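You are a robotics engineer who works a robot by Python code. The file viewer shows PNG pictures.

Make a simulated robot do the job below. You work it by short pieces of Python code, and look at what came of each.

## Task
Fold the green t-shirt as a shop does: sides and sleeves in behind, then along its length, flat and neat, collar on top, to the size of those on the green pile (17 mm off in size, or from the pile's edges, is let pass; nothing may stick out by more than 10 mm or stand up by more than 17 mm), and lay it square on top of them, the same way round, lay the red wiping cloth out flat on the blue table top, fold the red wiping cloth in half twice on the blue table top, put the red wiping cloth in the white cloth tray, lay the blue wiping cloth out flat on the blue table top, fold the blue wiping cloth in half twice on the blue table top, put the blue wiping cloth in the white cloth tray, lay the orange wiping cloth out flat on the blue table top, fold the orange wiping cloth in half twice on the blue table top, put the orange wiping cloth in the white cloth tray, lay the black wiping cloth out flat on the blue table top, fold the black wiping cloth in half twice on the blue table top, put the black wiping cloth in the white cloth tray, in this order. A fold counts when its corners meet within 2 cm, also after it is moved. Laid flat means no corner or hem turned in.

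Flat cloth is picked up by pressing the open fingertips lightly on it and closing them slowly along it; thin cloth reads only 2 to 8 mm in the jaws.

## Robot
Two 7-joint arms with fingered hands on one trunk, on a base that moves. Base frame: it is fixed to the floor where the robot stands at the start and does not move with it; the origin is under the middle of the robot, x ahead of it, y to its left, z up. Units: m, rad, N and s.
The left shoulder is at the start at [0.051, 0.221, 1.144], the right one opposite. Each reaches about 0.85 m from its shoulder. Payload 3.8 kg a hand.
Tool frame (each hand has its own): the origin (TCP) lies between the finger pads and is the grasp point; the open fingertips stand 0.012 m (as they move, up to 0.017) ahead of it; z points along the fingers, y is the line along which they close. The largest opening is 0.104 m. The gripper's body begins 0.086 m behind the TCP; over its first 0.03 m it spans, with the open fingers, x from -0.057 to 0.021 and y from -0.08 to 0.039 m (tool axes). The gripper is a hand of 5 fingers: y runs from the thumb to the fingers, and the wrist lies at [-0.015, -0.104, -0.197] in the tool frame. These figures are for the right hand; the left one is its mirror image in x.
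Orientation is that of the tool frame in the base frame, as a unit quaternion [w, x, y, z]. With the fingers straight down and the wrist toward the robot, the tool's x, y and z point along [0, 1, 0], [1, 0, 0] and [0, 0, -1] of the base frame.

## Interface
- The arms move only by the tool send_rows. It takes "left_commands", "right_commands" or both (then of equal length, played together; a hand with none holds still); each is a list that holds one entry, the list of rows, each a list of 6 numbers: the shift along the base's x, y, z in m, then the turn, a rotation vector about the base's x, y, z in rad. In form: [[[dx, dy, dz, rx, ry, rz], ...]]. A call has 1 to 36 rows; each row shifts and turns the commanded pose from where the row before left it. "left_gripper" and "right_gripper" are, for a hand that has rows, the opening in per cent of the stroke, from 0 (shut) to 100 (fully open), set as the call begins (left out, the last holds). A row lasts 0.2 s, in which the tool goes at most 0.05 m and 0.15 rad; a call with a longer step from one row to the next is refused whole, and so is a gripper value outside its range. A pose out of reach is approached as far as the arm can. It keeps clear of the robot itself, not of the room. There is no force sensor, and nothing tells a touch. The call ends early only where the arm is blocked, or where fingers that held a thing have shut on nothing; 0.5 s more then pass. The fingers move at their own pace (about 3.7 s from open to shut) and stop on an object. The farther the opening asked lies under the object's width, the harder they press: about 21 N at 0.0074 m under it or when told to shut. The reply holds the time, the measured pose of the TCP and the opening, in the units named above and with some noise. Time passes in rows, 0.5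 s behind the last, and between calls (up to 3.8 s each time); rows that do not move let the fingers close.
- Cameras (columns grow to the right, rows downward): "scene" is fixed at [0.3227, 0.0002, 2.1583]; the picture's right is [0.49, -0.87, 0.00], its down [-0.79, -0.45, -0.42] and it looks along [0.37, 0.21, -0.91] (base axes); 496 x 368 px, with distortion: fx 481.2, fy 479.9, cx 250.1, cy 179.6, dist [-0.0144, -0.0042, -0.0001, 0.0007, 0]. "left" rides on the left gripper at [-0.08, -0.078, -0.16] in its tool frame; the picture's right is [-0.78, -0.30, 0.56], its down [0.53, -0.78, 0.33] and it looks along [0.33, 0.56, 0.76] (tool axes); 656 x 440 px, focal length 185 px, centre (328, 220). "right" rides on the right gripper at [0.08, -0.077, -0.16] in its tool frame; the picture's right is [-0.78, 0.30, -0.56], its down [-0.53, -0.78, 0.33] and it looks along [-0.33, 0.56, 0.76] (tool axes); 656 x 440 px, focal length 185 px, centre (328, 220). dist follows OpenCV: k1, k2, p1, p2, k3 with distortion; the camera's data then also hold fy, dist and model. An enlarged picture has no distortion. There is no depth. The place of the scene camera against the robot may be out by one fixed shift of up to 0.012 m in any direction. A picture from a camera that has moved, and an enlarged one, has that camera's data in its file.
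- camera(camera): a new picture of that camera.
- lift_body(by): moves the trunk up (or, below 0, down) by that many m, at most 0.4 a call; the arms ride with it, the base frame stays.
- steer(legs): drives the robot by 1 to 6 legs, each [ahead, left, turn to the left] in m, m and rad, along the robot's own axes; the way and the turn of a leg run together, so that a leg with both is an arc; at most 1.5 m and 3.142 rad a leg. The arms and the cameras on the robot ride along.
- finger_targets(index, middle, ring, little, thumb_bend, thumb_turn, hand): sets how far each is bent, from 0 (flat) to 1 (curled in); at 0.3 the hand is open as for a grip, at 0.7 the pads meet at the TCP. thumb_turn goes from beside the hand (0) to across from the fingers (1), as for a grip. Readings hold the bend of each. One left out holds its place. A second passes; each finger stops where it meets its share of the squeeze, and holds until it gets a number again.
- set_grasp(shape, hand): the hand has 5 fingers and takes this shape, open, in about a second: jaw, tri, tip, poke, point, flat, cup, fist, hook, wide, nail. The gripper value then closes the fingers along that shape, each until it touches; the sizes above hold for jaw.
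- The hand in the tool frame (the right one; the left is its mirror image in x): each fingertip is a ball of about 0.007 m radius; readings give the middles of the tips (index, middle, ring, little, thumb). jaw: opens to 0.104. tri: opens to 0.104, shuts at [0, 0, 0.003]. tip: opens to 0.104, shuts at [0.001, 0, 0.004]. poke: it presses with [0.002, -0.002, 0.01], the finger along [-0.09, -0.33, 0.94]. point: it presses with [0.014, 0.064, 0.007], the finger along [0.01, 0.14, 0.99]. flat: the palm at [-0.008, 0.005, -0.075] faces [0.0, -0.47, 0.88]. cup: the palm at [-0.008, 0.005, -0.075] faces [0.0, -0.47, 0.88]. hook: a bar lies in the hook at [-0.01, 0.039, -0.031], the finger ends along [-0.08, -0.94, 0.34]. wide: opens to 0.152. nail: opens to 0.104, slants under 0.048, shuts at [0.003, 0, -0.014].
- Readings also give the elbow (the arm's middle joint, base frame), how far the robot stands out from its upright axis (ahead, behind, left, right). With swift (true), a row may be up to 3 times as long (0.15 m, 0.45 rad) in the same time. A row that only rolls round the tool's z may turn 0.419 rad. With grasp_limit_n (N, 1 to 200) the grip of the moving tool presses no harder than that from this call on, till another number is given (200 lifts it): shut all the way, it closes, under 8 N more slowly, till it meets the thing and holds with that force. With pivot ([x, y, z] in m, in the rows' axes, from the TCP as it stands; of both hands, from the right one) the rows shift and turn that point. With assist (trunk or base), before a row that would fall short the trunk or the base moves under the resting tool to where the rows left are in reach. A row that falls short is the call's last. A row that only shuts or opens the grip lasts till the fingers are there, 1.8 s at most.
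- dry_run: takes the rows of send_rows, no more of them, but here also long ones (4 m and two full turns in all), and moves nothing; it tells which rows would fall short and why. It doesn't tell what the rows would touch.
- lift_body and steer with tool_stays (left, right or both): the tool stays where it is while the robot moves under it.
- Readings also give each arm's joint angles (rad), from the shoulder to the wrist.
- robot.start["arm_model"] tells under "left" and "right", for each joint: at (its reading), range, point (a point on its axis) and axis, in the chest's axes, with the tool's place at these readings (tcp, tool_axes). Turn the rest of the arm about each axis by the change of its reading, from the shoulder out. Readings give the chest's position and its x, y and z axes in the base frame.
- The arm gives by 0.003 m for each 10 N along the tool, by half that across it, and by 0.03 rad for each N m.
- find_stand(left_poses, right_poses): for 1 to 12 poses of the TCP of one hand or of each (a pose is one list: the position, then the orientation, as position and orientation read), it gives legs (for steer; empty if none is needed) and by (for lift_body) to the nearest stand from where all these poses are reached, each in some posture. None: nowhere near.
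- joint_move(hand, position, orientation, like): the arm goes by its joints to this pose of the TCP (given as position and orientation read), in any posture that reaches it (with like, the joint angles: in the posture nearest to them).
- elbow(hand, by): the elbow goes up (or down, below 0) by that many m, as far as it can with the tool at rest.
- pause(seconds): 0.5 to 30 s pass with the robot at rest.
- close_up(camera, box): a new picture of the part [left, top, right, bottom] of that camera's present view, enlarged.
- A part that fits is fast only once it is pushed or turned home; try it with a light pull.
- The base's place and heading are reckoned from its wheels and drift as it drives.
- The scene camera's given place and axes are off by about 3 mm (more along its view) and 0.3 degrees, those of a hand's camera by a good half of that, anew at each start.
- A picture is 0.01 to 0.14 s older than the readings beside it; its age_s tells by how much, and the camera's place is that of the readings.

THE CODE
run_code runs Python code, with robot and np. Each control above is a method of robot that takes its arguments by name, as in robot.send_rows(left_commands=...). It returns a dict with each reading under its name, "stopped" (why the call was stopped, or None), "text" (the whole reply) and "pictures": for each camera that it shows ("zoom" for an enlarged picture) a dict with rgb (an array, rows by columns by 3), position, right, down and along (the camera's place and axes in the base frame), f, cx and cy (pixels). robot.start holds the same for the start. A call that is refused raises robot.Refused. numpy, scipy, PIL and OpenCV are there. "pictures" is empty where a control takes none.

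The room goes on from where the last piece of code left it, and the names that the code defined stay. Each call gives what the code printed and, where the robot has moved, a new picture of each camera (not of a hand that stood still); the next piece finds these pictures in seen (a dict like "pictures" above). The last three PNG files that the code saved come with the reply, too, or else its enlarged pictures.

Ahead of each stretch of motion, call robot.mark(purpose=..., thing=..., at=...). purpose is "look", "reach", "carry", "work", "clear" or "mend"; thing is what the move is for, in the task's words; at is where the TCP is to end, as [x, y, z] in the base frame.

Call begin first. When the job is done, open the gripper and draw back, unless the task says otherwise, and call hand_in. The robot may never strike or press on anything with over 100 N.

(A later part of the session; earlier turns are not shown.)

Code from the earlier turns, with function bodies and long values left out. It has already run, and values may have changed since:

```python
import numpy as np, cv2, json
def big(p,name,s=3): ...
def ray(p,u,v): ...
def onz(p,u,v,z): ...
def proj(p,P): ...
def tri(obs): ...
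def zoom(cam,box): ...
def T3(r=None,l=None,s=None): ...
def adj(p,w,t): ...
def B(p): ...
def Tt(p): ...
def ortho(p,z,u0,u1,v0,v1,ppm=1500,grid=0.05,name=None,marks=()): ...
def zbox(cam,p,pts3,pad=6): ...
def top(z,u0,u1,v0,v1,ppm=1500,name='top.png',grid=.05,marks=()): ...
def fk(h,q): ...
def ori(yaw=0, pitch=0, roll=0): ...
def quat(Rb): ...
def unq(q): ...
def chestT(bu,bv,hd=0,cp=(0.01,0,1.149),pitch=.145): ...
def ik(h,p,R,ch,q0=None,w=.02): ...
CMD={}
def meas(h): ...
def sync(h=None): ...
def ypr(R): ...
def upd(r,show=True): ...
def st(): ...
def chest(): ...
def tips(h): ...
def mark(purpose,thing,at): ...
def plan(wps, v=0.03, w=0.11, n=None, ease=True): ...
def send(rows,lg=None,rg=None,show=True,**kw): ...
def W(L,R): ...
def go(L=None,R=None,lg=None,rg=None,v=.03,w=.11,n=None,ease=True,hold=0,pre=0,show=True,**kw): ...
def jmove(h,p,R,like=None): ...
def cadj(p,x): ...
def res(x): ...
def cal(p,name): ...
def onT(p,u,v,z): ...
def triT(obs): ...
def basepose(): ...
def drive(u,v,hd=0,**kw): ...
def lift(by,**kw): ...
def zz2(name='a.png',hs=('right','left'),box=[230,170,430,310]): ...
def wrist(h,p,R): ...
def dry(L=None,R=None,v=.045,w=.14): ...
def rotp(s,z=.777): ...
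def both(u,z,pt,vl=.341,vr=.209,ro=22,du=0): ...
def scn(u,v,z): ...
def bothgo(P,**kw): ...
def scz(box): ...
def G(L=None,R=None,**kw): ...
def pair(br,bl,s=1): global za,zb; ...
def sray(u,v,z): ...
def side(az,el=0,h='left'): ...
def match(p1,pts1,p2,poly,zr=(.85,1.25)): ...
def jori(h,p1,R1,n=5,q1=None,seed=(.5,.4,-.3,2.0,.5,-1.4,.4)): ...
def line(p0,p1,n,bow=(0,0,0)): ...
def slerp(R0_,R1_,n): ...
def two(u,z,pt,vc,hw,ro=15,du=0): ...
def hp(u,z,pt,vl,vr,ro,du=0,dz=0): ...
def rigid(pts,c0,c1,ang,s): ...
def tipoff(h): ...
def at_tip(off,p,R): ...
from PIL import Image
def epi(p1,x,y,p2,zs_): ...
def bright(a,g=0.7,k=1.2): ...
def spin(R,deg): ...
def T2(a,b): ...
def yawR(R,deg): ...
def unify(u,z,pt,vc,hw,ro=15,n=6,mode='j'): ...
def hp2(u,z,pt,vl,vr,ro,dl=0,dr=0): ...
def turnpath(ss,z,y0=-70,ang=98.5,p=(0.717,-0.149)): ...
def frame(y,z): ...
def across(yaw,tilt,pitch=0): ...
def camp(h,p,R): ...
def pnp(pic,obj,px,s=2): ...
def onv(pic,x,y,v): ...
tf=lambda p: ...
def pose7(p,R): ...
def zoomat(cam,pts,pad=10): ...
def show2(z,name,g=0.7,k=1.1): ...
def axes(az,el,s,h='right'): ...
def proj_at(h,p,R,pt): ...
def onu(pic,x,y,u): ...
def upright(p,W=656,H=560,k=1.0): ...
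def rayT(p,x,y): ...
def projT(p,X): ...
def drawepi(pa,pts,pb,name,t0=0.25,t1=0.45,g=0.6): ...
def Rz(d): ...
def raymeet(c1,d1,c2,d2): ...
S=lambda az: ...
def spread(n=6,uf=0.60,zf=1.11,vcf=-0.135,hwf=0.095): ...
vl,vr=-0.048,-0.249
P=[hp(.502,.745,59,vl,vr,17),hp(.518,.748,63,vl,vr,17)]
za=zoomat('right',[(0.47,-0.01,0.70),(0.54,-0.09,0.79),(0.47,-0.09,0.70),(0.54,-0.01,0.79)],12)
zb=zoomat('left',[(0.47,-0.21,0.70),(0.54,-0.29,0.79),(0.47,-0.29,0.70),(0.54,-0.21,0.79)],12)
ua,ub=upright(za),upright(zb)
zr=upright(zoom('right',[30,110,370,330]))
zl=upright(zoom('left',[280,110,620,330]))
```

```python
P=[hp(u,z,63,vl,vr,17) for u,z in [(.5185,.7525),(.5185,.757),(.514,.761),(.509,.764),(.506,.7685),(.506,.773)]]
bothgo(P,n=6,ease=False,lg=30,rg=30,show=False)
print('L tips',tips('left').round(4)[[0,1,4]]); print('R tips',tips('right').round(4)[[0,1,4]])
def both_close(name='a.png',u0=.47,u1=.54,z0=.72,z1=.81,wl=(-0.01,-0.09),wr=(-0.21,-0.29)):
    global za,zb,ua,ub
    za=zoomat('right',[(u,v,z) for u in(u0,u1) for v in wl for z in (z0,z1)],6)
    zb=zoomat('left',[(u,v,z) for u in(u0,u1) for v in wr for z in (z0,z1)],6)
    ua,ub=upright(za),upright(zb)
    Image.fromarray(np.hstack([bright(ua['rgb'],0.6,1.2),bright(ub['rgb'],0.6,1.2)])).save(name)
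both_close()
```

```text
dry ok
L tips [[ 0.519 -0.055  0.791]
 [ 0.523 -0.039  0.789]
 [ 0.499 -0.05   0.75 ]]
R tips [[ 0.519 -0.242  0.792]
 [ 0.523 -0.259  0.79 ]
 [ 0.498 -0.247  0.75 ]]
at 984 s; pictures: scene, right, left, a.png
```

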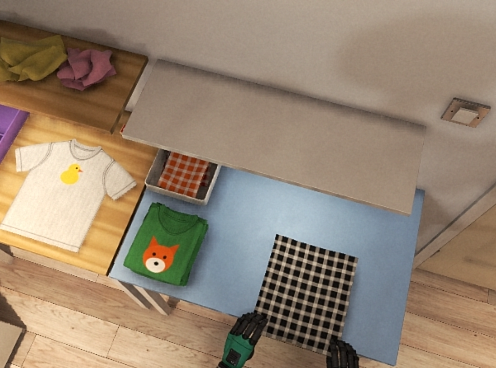

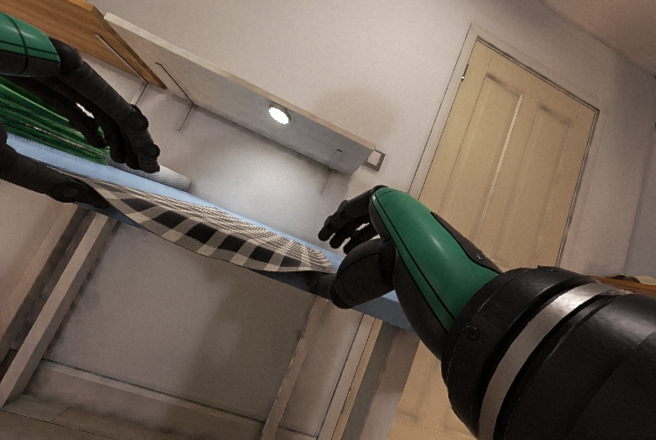

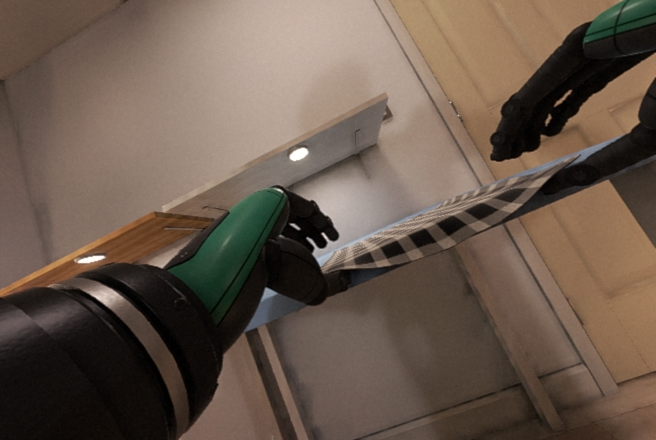

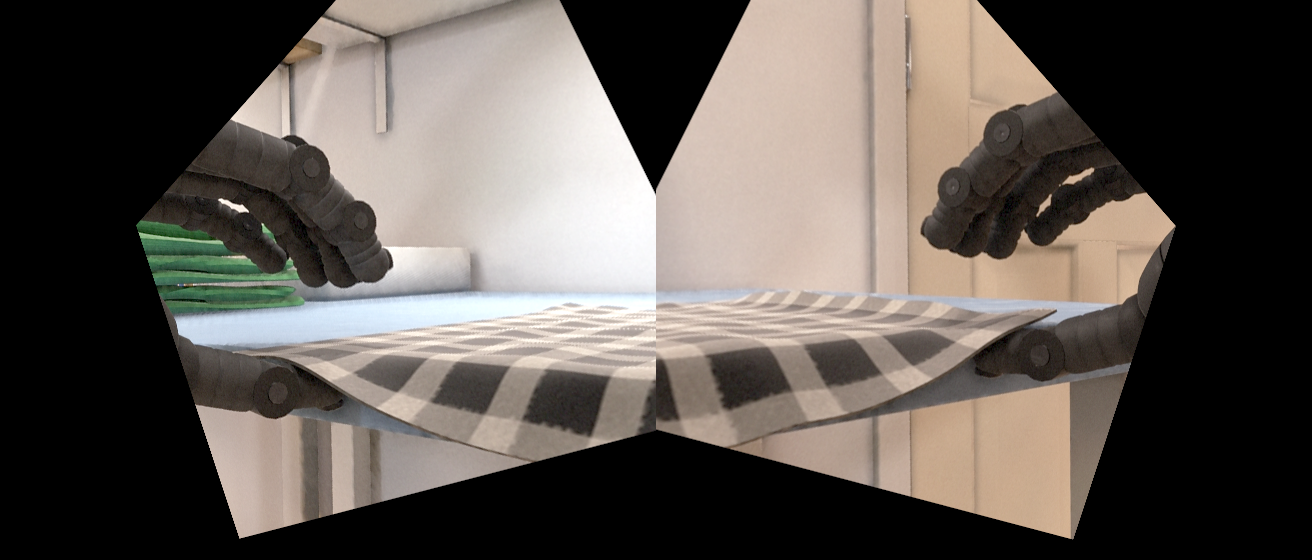

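```python
P=[hp(u,z,63,vl,vr,17) for u,z in [(.508,.7735),(.510,.7745),(.510,.7745)]]
bothgo(P,n=6,ease=False,lg=0,rg=0,hold=2,show=False)
st()
both_close()
```

```text
dry ok
l [ 0.505 -0.049  0.772] [  0.2  62.2 -17.3] err [-4.7 -0.6 -2.2] w 0.0 elb [0.182 0.305 0.895] q [ 0.14  0.93 -1.14  2.14 -1.68 -1.08  2.18]
r [ 0.51  -0.248  0.774] [-0.3 62.8 17.2] err [-0.1  0.8 -0.4] w 0.0 elb [ 0.18  -0.588  0.913] q [ 0.09  1.01 -1.08  2.15 -1.7  -1.09  2.26]
at 988 s; pictures: scene, right, left, a.png
```

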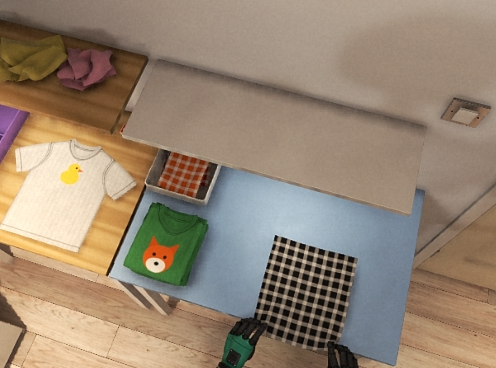

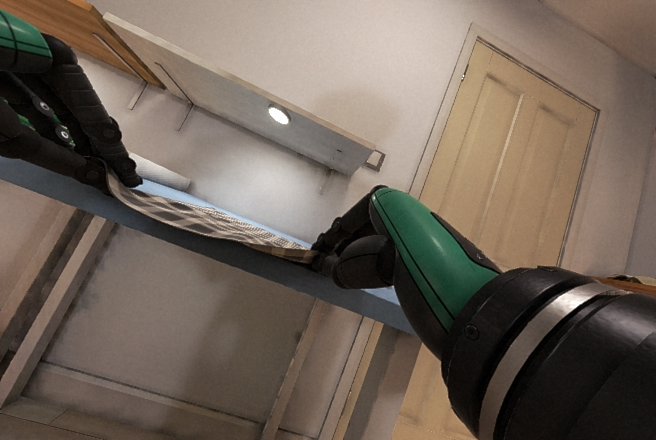

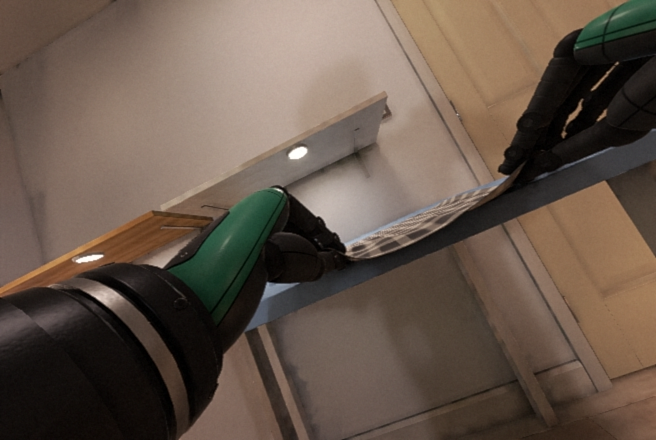

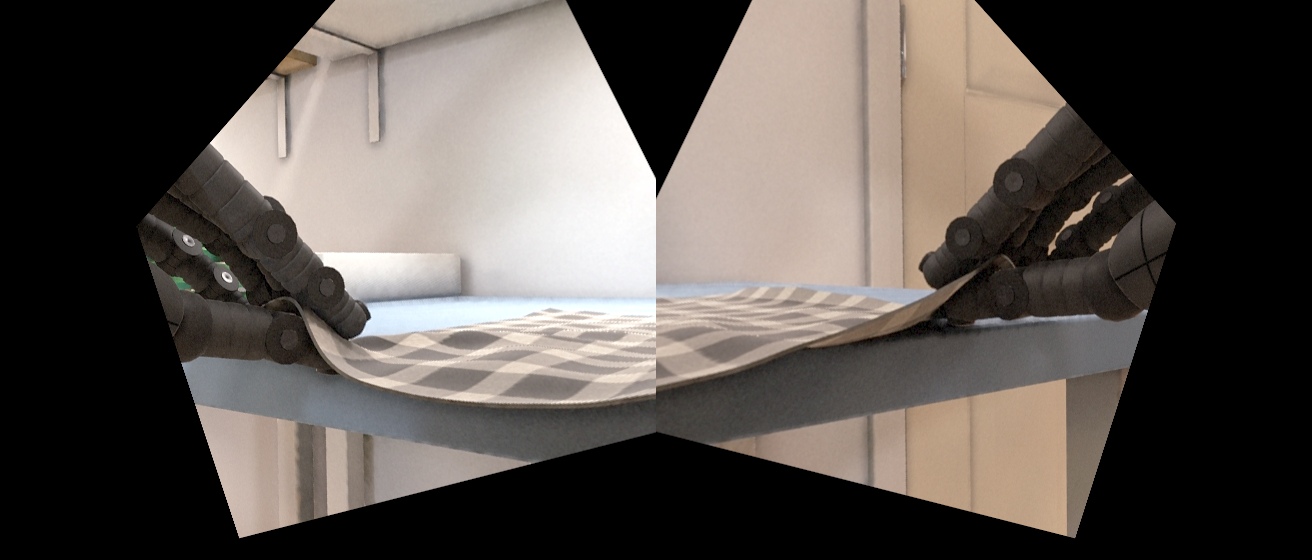

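```python
mark('work','black wiping cloth',(0.75,vl+.003,0.795))
P=[hp(.508,.784,62,vl,vr,17),hp(.520,.799,56,vl,vr,17),hp(.553,.830,43,vl,vr,16),hp(.605,.856,22,vl+.001,vr+.001,15),hp(.66,.858,0,vl+.002,vr+.002,14),hp(.715,.827,-15,vl+.003,vr+.003,14),hp(.748,.797,-23,vl+.003,vr+.003,14)]
bothgo(P,v=.018,w=.10,show=False)
st()
zz=top(0.760,0.58,0.84,-0.34,0.04,2600,'top.png',grid=.02)
both_close('a.png',u0=.62,u1=.81,z0=.755,z1=.81,wl=(0.0,-0.09),wr=(-0.21,-0.29))
```

```text
dry ok
l [ 0.749 -0.046  0.796] [  0.  -23.  -14.2] err [ 1.4 -0.6 -0.9] w 0.0 elb [0.436 0.166 0.963] q [ 1.23  0.34 -0.84  1.15  0.92 -1.45  0.67]
r [ 0.749 -0.246  0.796] [ -0.1 -23.   13.8] err [ 0.8  0.4 -1.3] w 0.0 elb [ 0.432 -0.45   0.965] q [ 1.23  0.41 -0.86  1.18  0.96 -1.44  0.65]
at 993 s; pictures: scene, right, left, top.png, a.png
```

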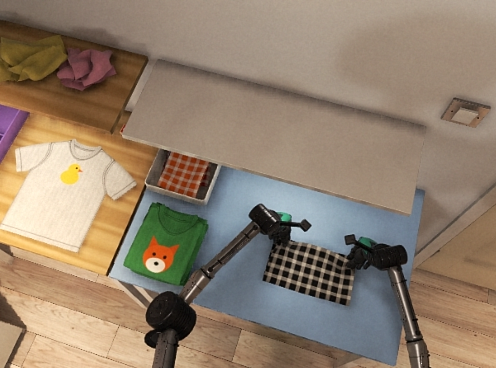

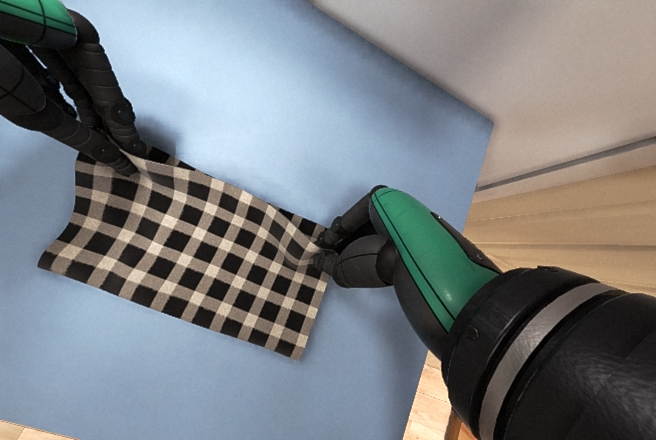

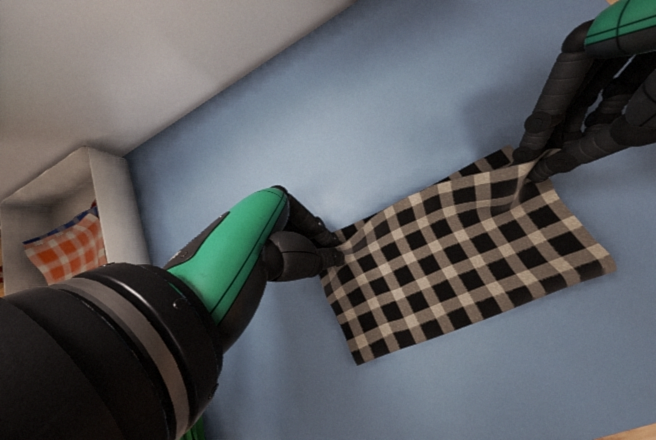

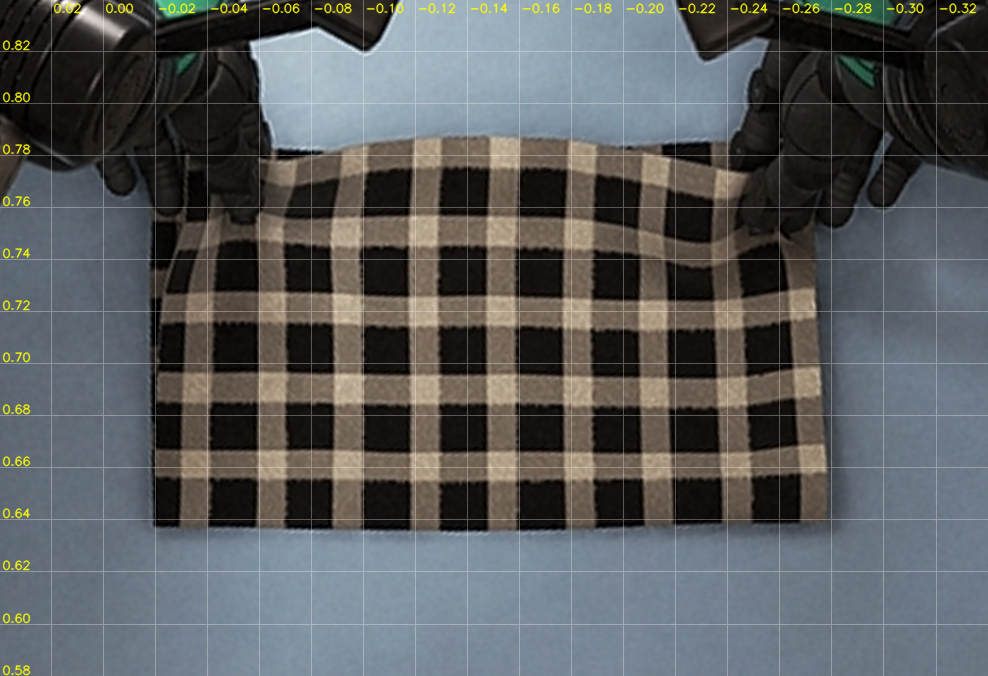

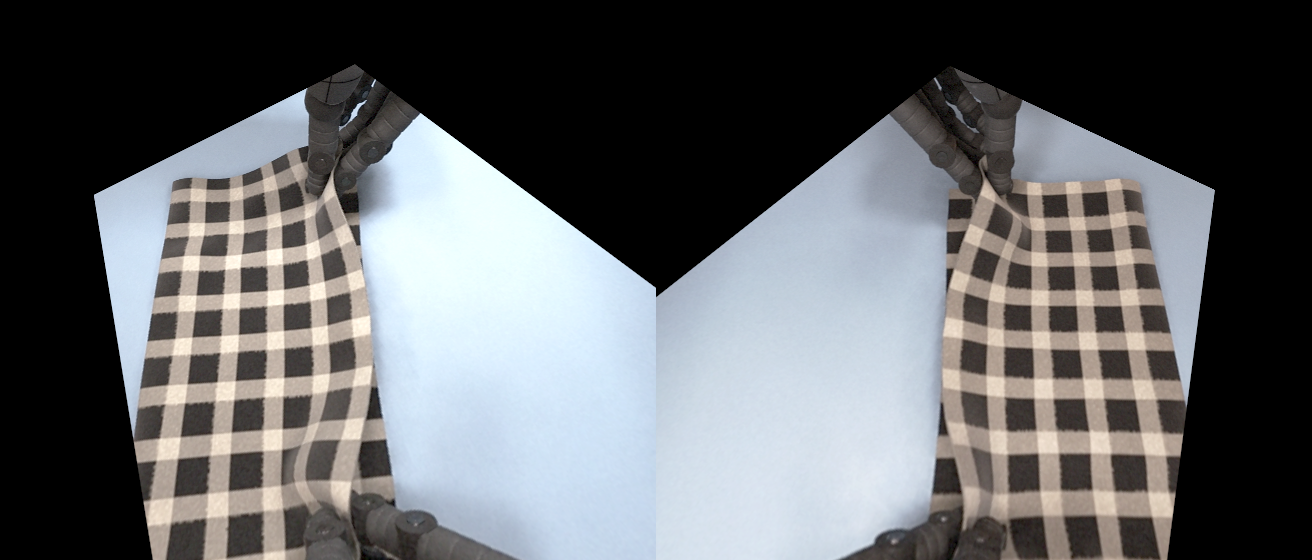

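```python
a,b=vl+.005,vr+.005
bothgo([hp(.761,.782,-25,a,b,14)],v=.008,show=False)
mark('clear','black wiping cloth',(0.80,a,0.84))
P=[hp(.769,.783,-22,a,b,14),hp(.792,.786,-10,a,b,14),hp(.817,.790,0,a,b,14),hp(.815,.83,5,a,b,14)]
bothgo(P,v=.012,lg=26,rg=26,pre=3,show=False)
st()
zz=top(0.760,0.58,0.84,-0.34,0.04,2600,'top.png',grid=.02)
both_close('a.png',u0=.62,u1=.81,z0=.755,z1=.78,wl=(0.0,-0.12),wr=(-0.18,-0.29))
```

```text
dry ok
dry ok
l [ 0.816 -0.044  0.83 ] [ -0.1   4.8 -13.8] err [ 1.1 -0.7 -0.5] w 0.0266 elb [0.42  0.189 0.952] q [ 1.17  0.43 -0.87  1.34  0.66 -1.08  0.74]
r [ 0.815 -0.243  0.829] [ 0.   5.1 14. ] err [ 0.3  0.9 -1.2] w 0.0277 elb [ 0.416 -0.473  0.955] q [ 1.17  0.5  -0.87  1.37  0.7  -1.06  0.73]
at 998 s; pictures: scene, right, left, top.png, a.png
```

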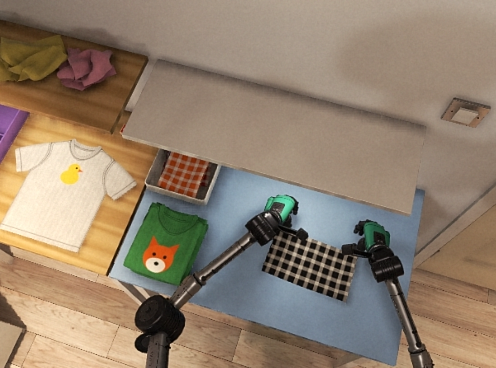

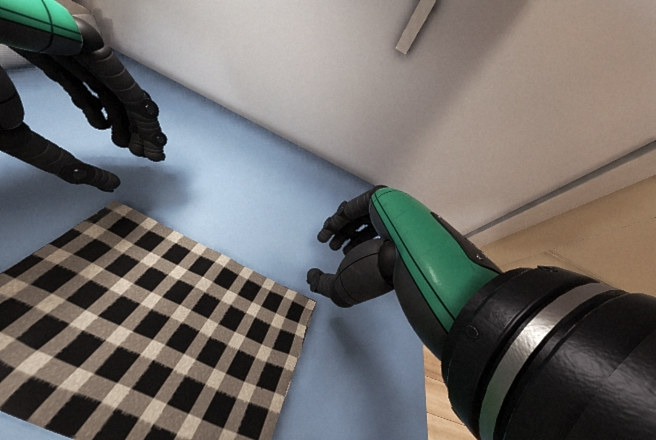

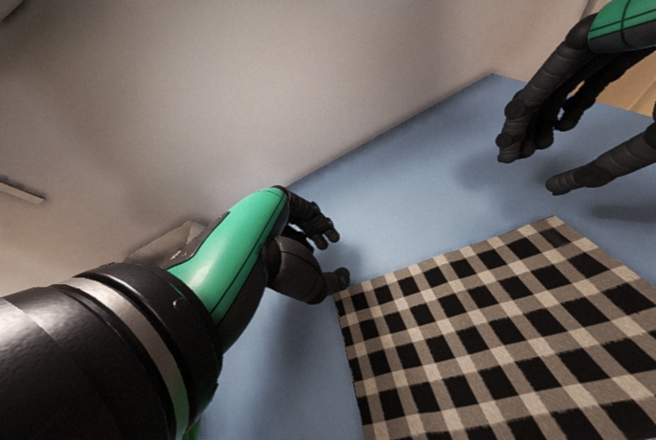

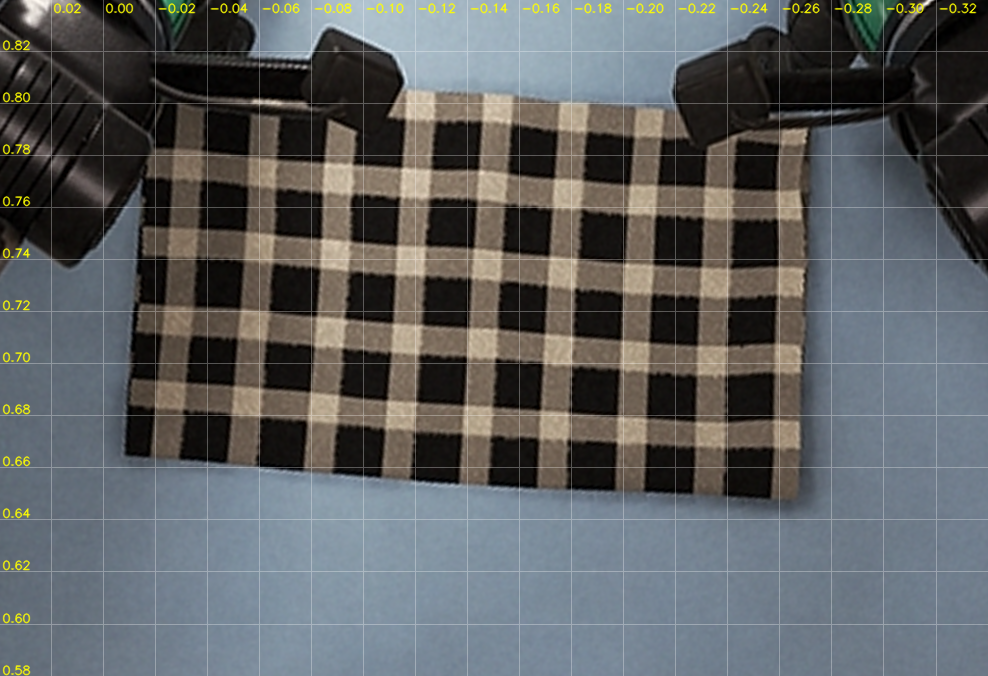

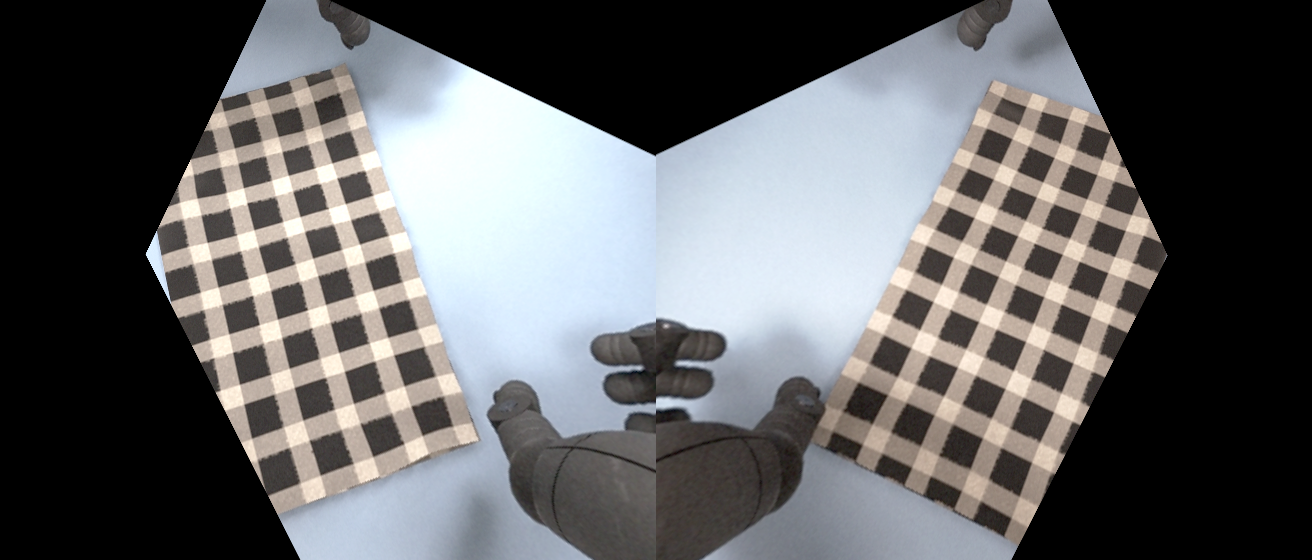

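```python
z1=upright(zoomat('right',[(0.73,-0.24,0.76),(0.81,-0.24,0.76),(0.73,-0.29,0.76),(0.81,-0.29,0.76)],4))
z2=upright(zoomat('left',[(0.74,-0.05,0.76),(0.82,-0.05,0.76),(0.74,0.0,0.76),(0.82,0.0,0.76)],4))
z3=upright(zoomat('left',[(0.76,-0.22,0.76),(0.81,-0.22,0.76),(0.76,-0.29,0.76),(0.81,-0.29,0.76)],4))
z4=upright(zoomat('right',[(0.77,-0.06,0.76),(0.82,-0.06,0.76),(0.77,0.0,0.76),(0.82,0.0,0.76)],4))
Image.fromarray(np.vstack([np.hstack([bright(z2['rgb'],.7,1.1),bright(z1['rgb'],.7,1.1)]),np.hstack([bright(z4['rgb'],.7,1.1),bright(z3['rgb'],.7,1.1)])])).save('a.png')
```

```text
at 998 s; pictures: a.png
```

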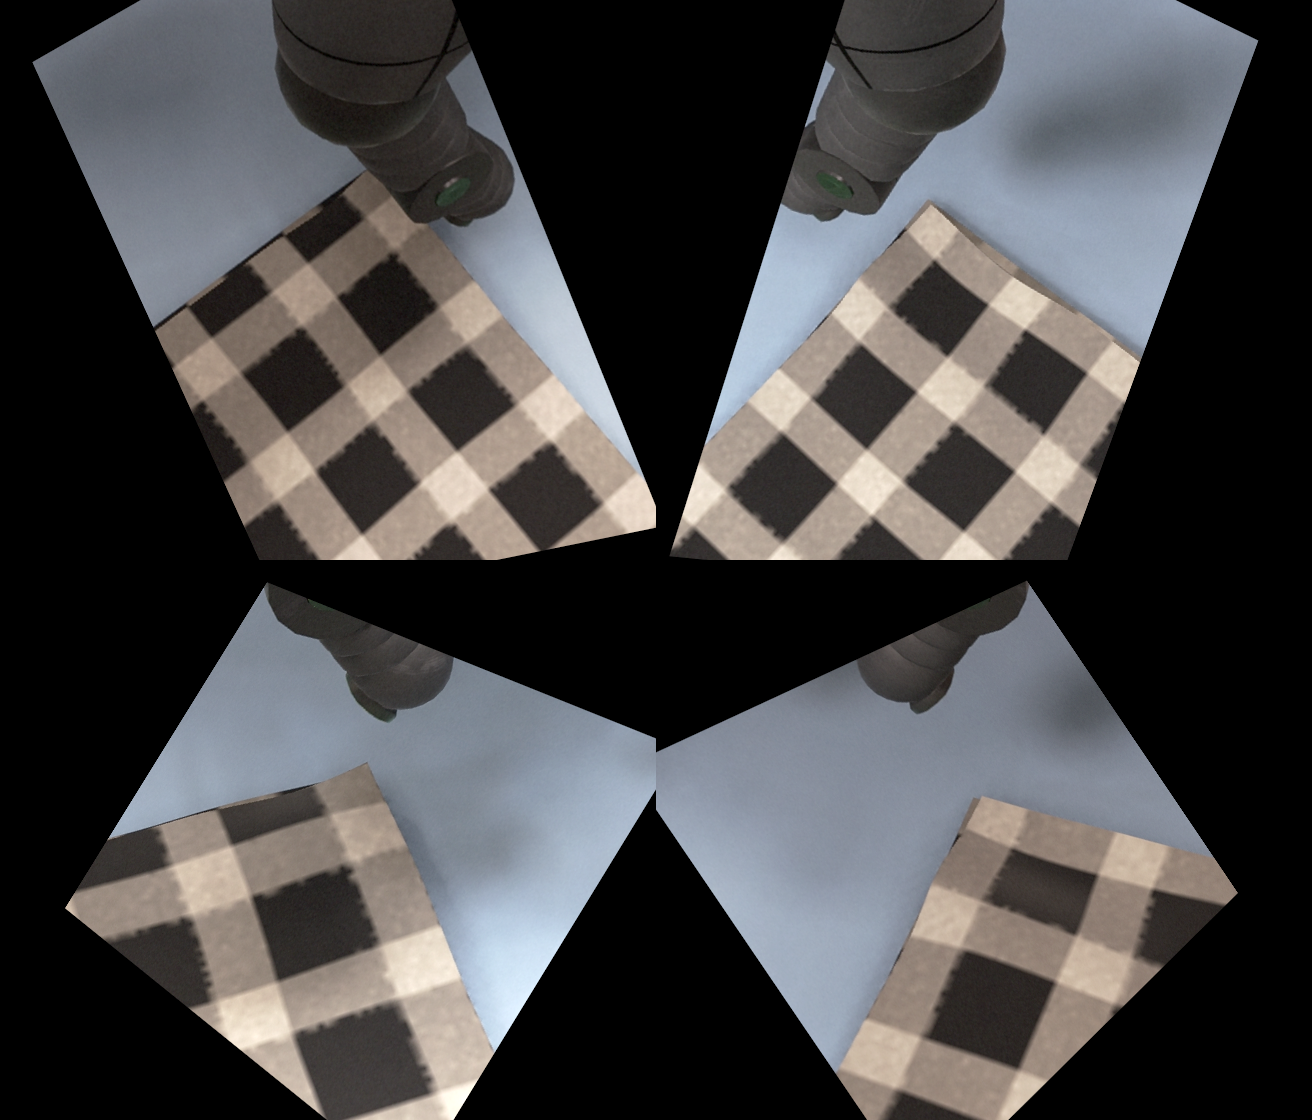

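```python
c0=np.array([0.729,-0.1415])
Lp=[((0.79,-0.06,0.84),ori(-30,2,-8)),((0.745,-0.115,0.825),ori(-70,0,-2)),((c0[0],c0[1],0.795),ori(-86.5,0,0))]
Rp=[((0.72,-0.30,0.86),ori(0,18,18)),((0.59,-0.31,0.85),ori(0,40,22)),((0.49,-0.285,0.812),ori(0,56,25))]
ok=dry(Lp,Rp)
mark('reach','black wiping cloth',(c0[0],c0[1],0.769))
if ok:
    go(Lp,Rp,lg=88,rg=58,v=.03,w=.12,show=False); st()
    print(tips('left').round(4))
    zz=top(0.760,0.58,0.86,-0.34,0.04,2000,'top.png',grid=.02)
```

```text
dry ok
l [ 0.729 -0.141  0.794] [-86.6  -0.4  -0.1] err [ 0.3  0.2 -1.3] w 0.0941 elb [0.45  0.12  0.972] q [ 1.29  0.19 -0.92  0.96  1.4  -1.32 -0.98]
r [ 0.49  -0.285  0.811] [-0.3 56.  24.9] err [-0.1  0.3 -0.7] w 0.0594 elb [-0.032 -0.349  0.895] q [-0.73 -0.03  0.1   2.37 -1.03  0.48  1.32]
[[ 0.727 -0.195  0.789]
 [ 0.744 -0.193  0.789]
 [ 0.759 -0.193  0.793]
 [ 0.776 -0.192  0.81 ]
 [ 0.726 -0.087  0.791]]
at 1002 s; pictures: scene, right, left, top.png
```

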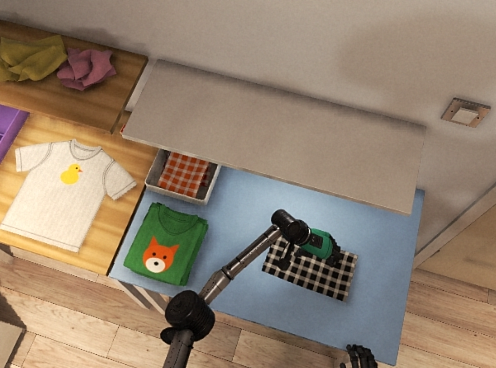

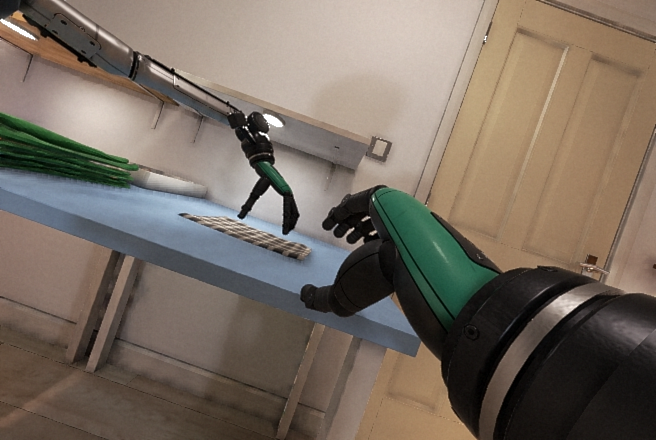

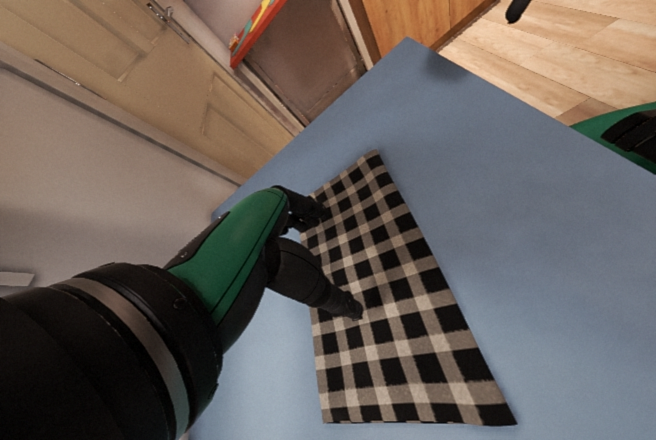

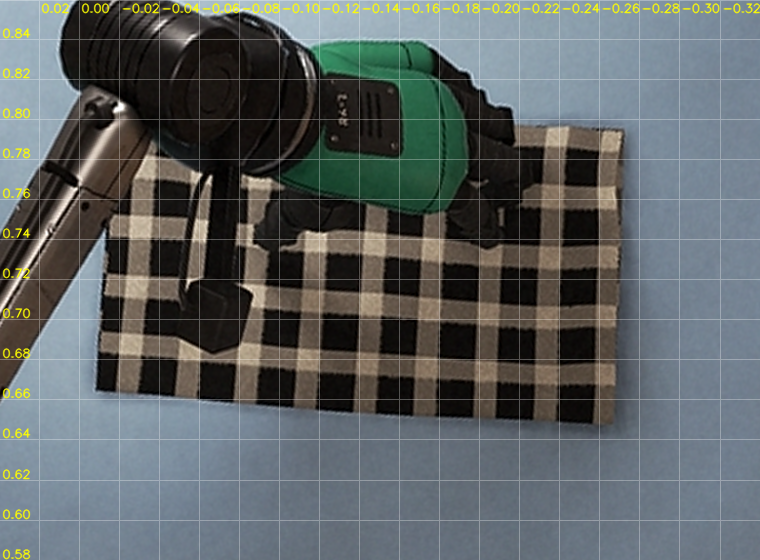

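```python
go([((c0[0],c0[1],0.769),ori(-86.5,0,0))],v=.009,show=False)
print((meas('left')[0]-CMD['left'][0])*1000)
mark('work','black wiping cloth',(0.63,-0.14,0.769))
Lp=[]
for s,u in [(.25,.718),(.5,.700),(.75,.672),(1.0,.632)]:
    Lp.append(((u,-0.1415+0.0015*s,0.769),ori(-86.5+93.5*s,0,0)))
G(Lp,v=.012,w=.085,show=False); st()
zz=top(0.760,0.46,0.80,-0.30,0.02,2400,'top.png',grid=.02)
```

```text
[ 1.36  -1.339  1.9  ]
dry ok
l [ 0.633 -0.141  0.771] [ 7.   0.1 -0.2] err [ 1.4 -1.2  1.8] w 0.0899 elb [0.386 0.147 0.887] q [ 0.93  0.29 -1.06  1.82  0.18 -1.66  1.17]
r [ 0.49  -0.285  0.811] [-0.2 55.9 24.9] err [ 0.   0.3 -0.6] w 0.0594 elb [-0.031 -0.35   0.895] q [-0.72 -0.03  0.1   2.37 -1.03  0.48  1.33]
at 1008 s; pictures: scene, left, top.png
```

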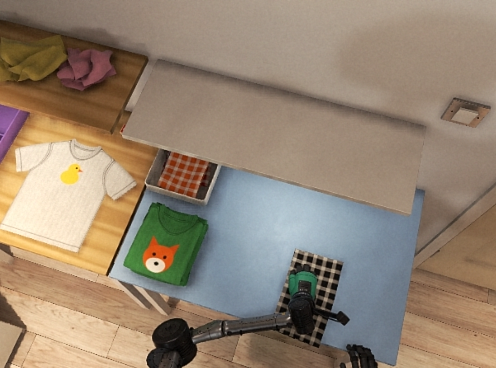

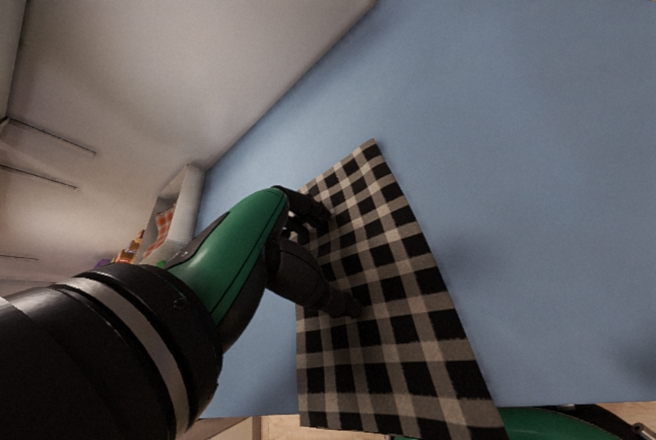

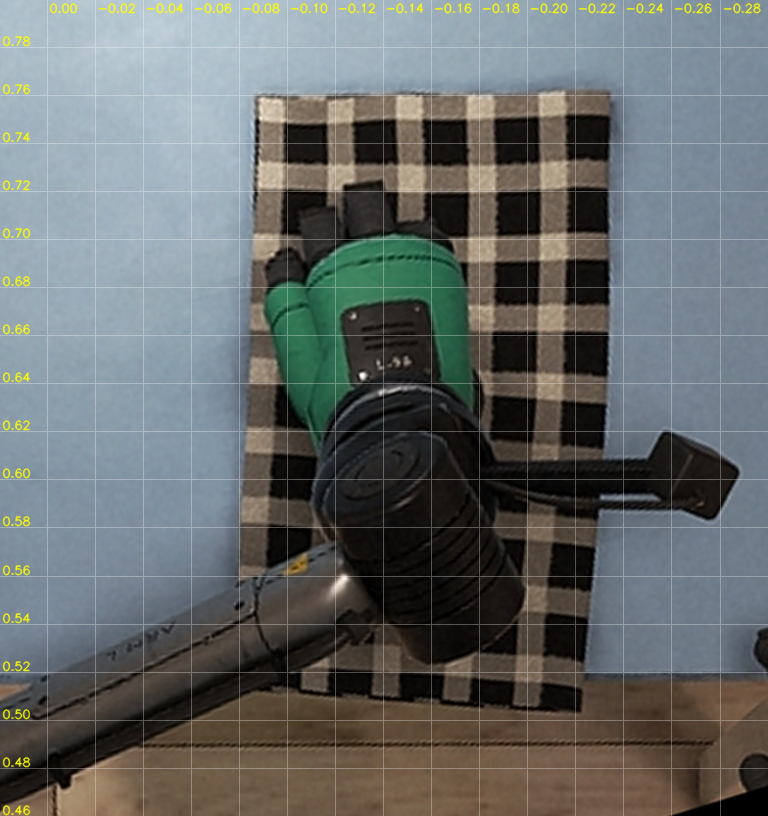

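```python
go([((0.6135,-0.140,0.769),ori(10,0,0))],v=.006,show=False)
mark('reach','black wiping cloth',(0.487,-0.105,0.79))
Lp=[((0.6135,-0.140,0.80),ori(10,0,0)),((0.58,-0.11,0.835),ori(6,18,-10)),((0.52,-0.09,0.83),ori(2,42,-20)),((0.487,-0.095,0.80),ori(0,58,-26))]
G(Lp,lg=None,v=.025,w=.12,show=False); st()
zz=top(0.760,0.46,0.80,-0.30,0.02,2400,'top.png',grid=.02)
```

```text
dry ok
l [ 0.488 -0.096  0.799] [  0.3  58.1 -26.2] err [ 0.8 -0.7 -1.3] w 0.0935 elb [0.228 0.311 0.907] q [ 0.42  0.96 -1.44  2.26 -1.52 -1.1   2.15]
r [ 0.49  -0.285  0.811] [-0.4 55.9 24.9] err [ 0.3  0.3 -0.7] w 0.0594 elb [-0.031 -0.35   0.894] q [-0.73 -0.03  0.1   2.37 -1.03  0.48  1.33]
at 1012 s; pictures: scene, left, top.png
```

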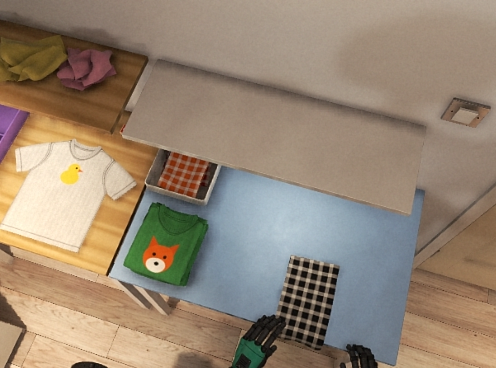

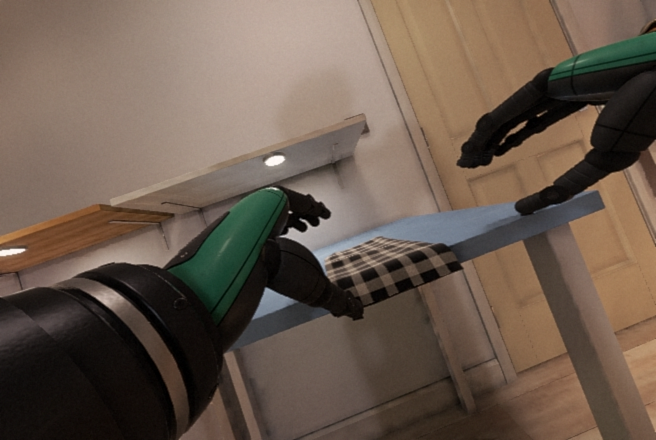

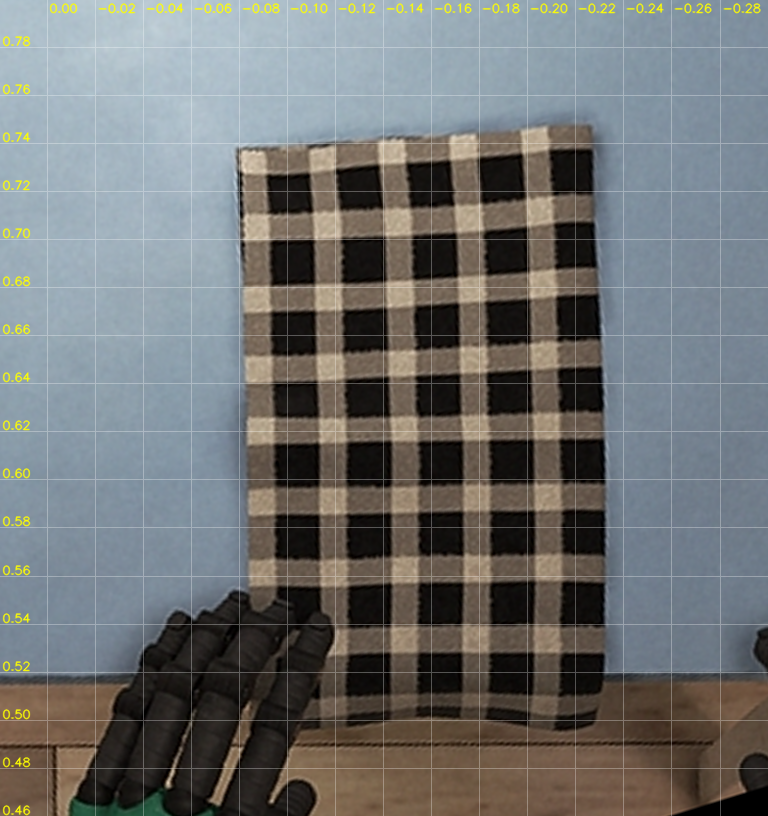

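```python
vc=-0.158; hw=.045
P=[two(.487,.782,61,vc,hw,26),two(.492,.750,62,vc,hw,26),two(.520,.746,63,vc,hw,26)]
mark('reach','black wiping cloth',(0.508,vc+hw,0.776))
bothgo(P,v=.016,lg=58,rg=58,show=False); st()
print('L tips',tips('left').round(4)[[0,1,4]]); print('R tips',tips('right').round(4)[[0,1,4]])
zr=upright(zoom('right',[30,110,370,330])); zl=upright(zoom('left',[280,110,620,330]))
Image.fromarray(np.hstack([bright(zr['rgb'],.6,1.2),bright(zl['rgb'],.6,1.2)])).save('a.png')
zz=top(0.74,0.46,0.60,-0.28,-0.04,4000,'top.png',grid=.01)
```

```text
left hand would fall short: row 4 (row 4: the arm would meet the robot's body; short by 0.005 m and 0.0 rad; another posture of the arm reaches the last pose; with assist the robot looks for a place from which the rows are in reach)
Traceback (most recent call last):
  File "code388", line 4, in <module>
    bothgo(P,v=.016,lg=58,rg=58,show=False); st()
    ~~~~~~^^^^^^^^^^^^^^^^^^^^^^^^^^^^^^^^^
  File "code60", line 4, in bothgo
    if not dry(L,Rr): raise RuntimeError('dry')
                      ^^^^^^^^^^^^^^^^^^^^^^^^^
RuntimeError: dry
at 1012 s; pictures: scene
```

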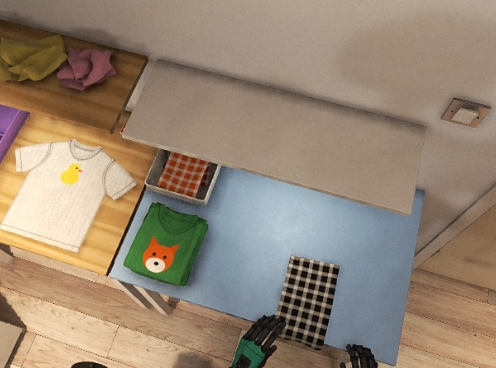

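```python
for ro,hw_ in [(28,.047),(30,.047),(32,.047)]:
    P=[two(.488,.782,60,vc,hw_,ro),two(.493,.750,61,vc,hw_,ro),two(.520,.746,63,vc,hw_,ro),two(.508,.774,63,vc,hw_,ro)]
    print(ro,hw_); dry([p[0] for p in P],[p[1] for p in P],v=.012,w=.05)
```

```text
28 0.047
dry ok
30 0.047
dry ok
32 0.047
dry ok
at 1012 s; pictures: scene
```

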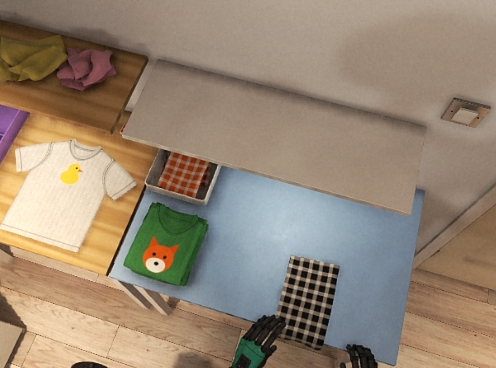

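```python
hw=.047
P=[two(.488,.782,60,vc,hw,28),two(.493,.750,61,vc,hw,28),two(.520,.746,63,vc,hw,27)]
mark('reach','black wiping cloth',(0.508,vc+hw,0.776))
bothgo(P,v=.016,lg=58,rg=58,show=False); st()
print('L tips',tips('left').round(4)[[0,1,4]]); print('R tips',tips('right').round(4)[[0,1,4]])
zr=upright(zoom('right',[100,130,370,330])); zl=upright(zoom('left',[286,130,556,330]))
Image.fromarray(np.hstack([bright(zr['rgb'],.6,1.2),bright(zl['rgb'],.6,1.2)])).save('a.png')
zz=top(0.74,0.46,0.60,-0.28,-0.04,4000,'top.png',grid=.01)
```

```text
dry ok
l [ 0.521 -0.111  0.746] [ -0.1  62.9 -26.9] err [ 0.6 -0.4 -0.2] w 0.0588 elb [0.249 0.276 0.878] q [ 0.49  0.8  -1.48  1.94 -1.66 -1.13  2.34]
r [ 0.52  -0.204  0.746] [ 0.4 62.8 26.7] err [0.3 0.9 0. ] w 0.0594 elb [ 0.021 -0.362  0.85 ] q [-0.49  0.04 -0.16  1.98 -0.49  0.53  0.62]
L tips [[ 0.538 -0.119  0.777]
 [ 0.544 -0.103  0.775]
 [ 0.506 -0.113  0.711]]
R tips [[ 0.538 -0.197  0.779]
 [ 0.545 -0.212  0.775]
 [ 0.505 -0.202  0.711]]
at 1015 s; pictures: scene, right, left, a.png, top.png
```

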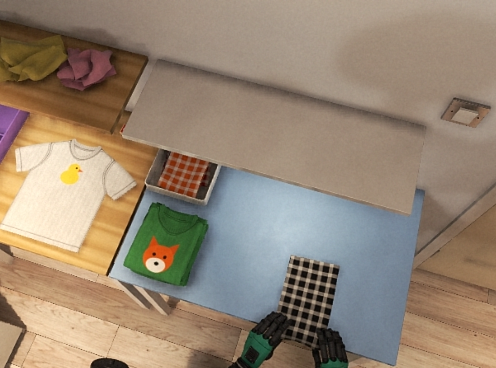

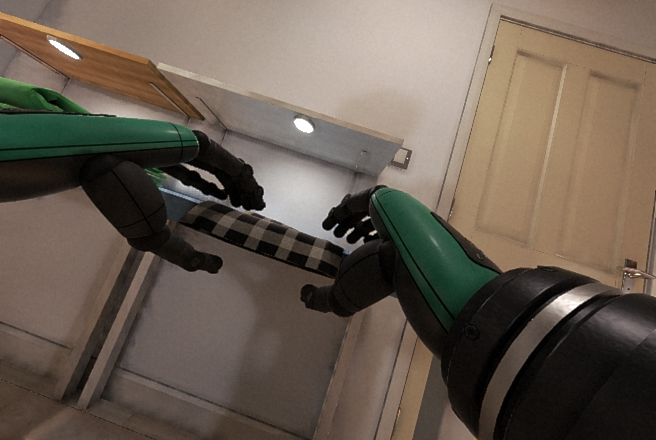

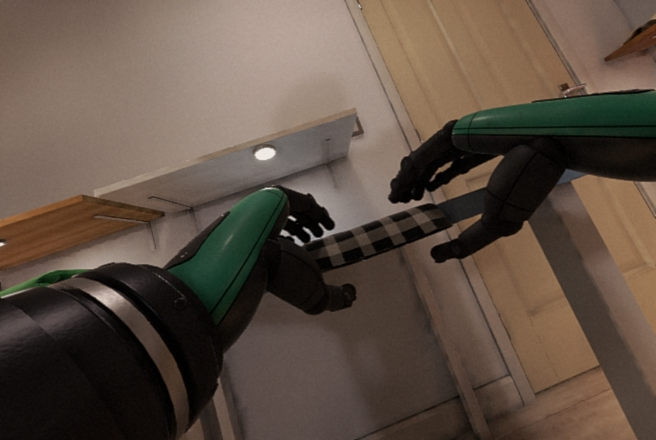

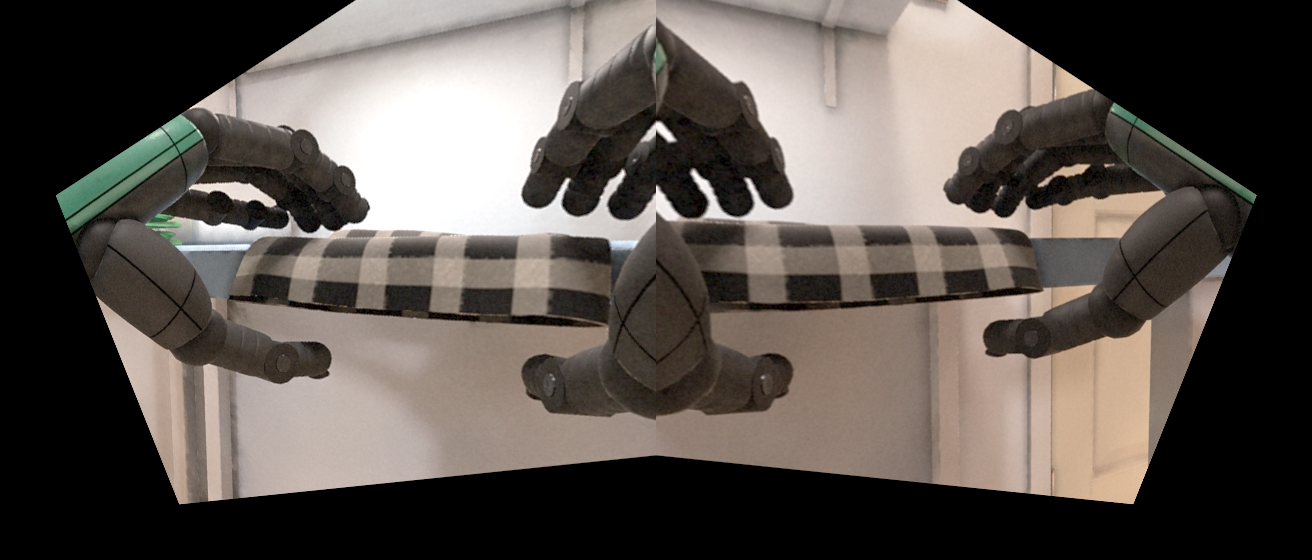

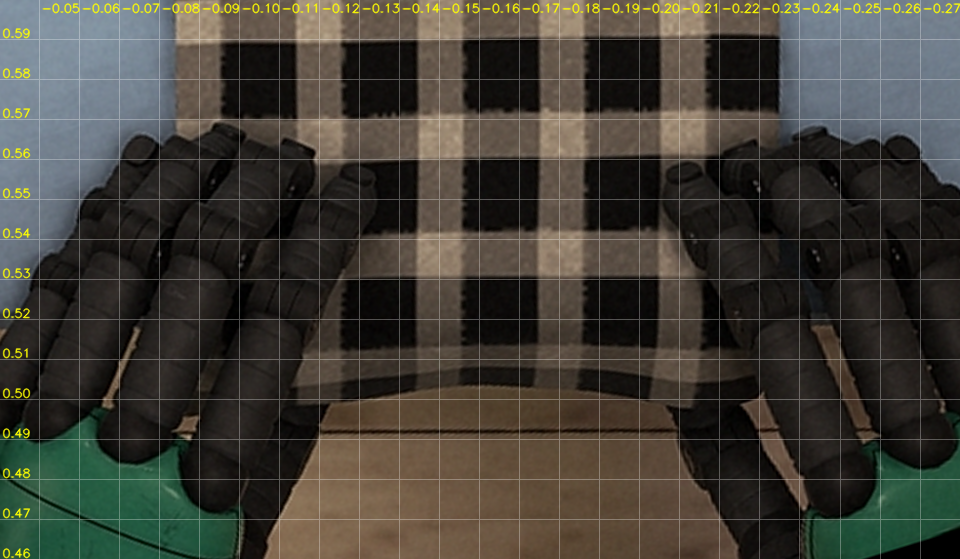

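```python
P=[two(u,z,63,vc,hw,27) for u,z in [(.520,.7525),(.5195,.757),(.5145,.761),(.509,.764),(.506,.7685),(.506,.773)]]
bothgo(P,n=6,ease=False,lg=30,rg=30,show=False)
print('L tips',tips('left').round(4)[[0,1,4]]); print('R tips',tips('right').round(4)[[0,1,4]])
both_close(wl=(-0.07,-0.15),wr=(-0.17,-0.25))
```

```text
dry ok
L tips [[ 0.518 -0.119  0.791]
 [ 0.524 -0.102  0.788]
 [ 0.498 -0.113  0.75 ]]
R tips [[ 0.518 -0.197  0.792]
 [ 0.526 -0.212  0.788]
 [ 0.498 -0.204  0.749]]
at 1017 s; pictures: scene, right, left, a.png
```

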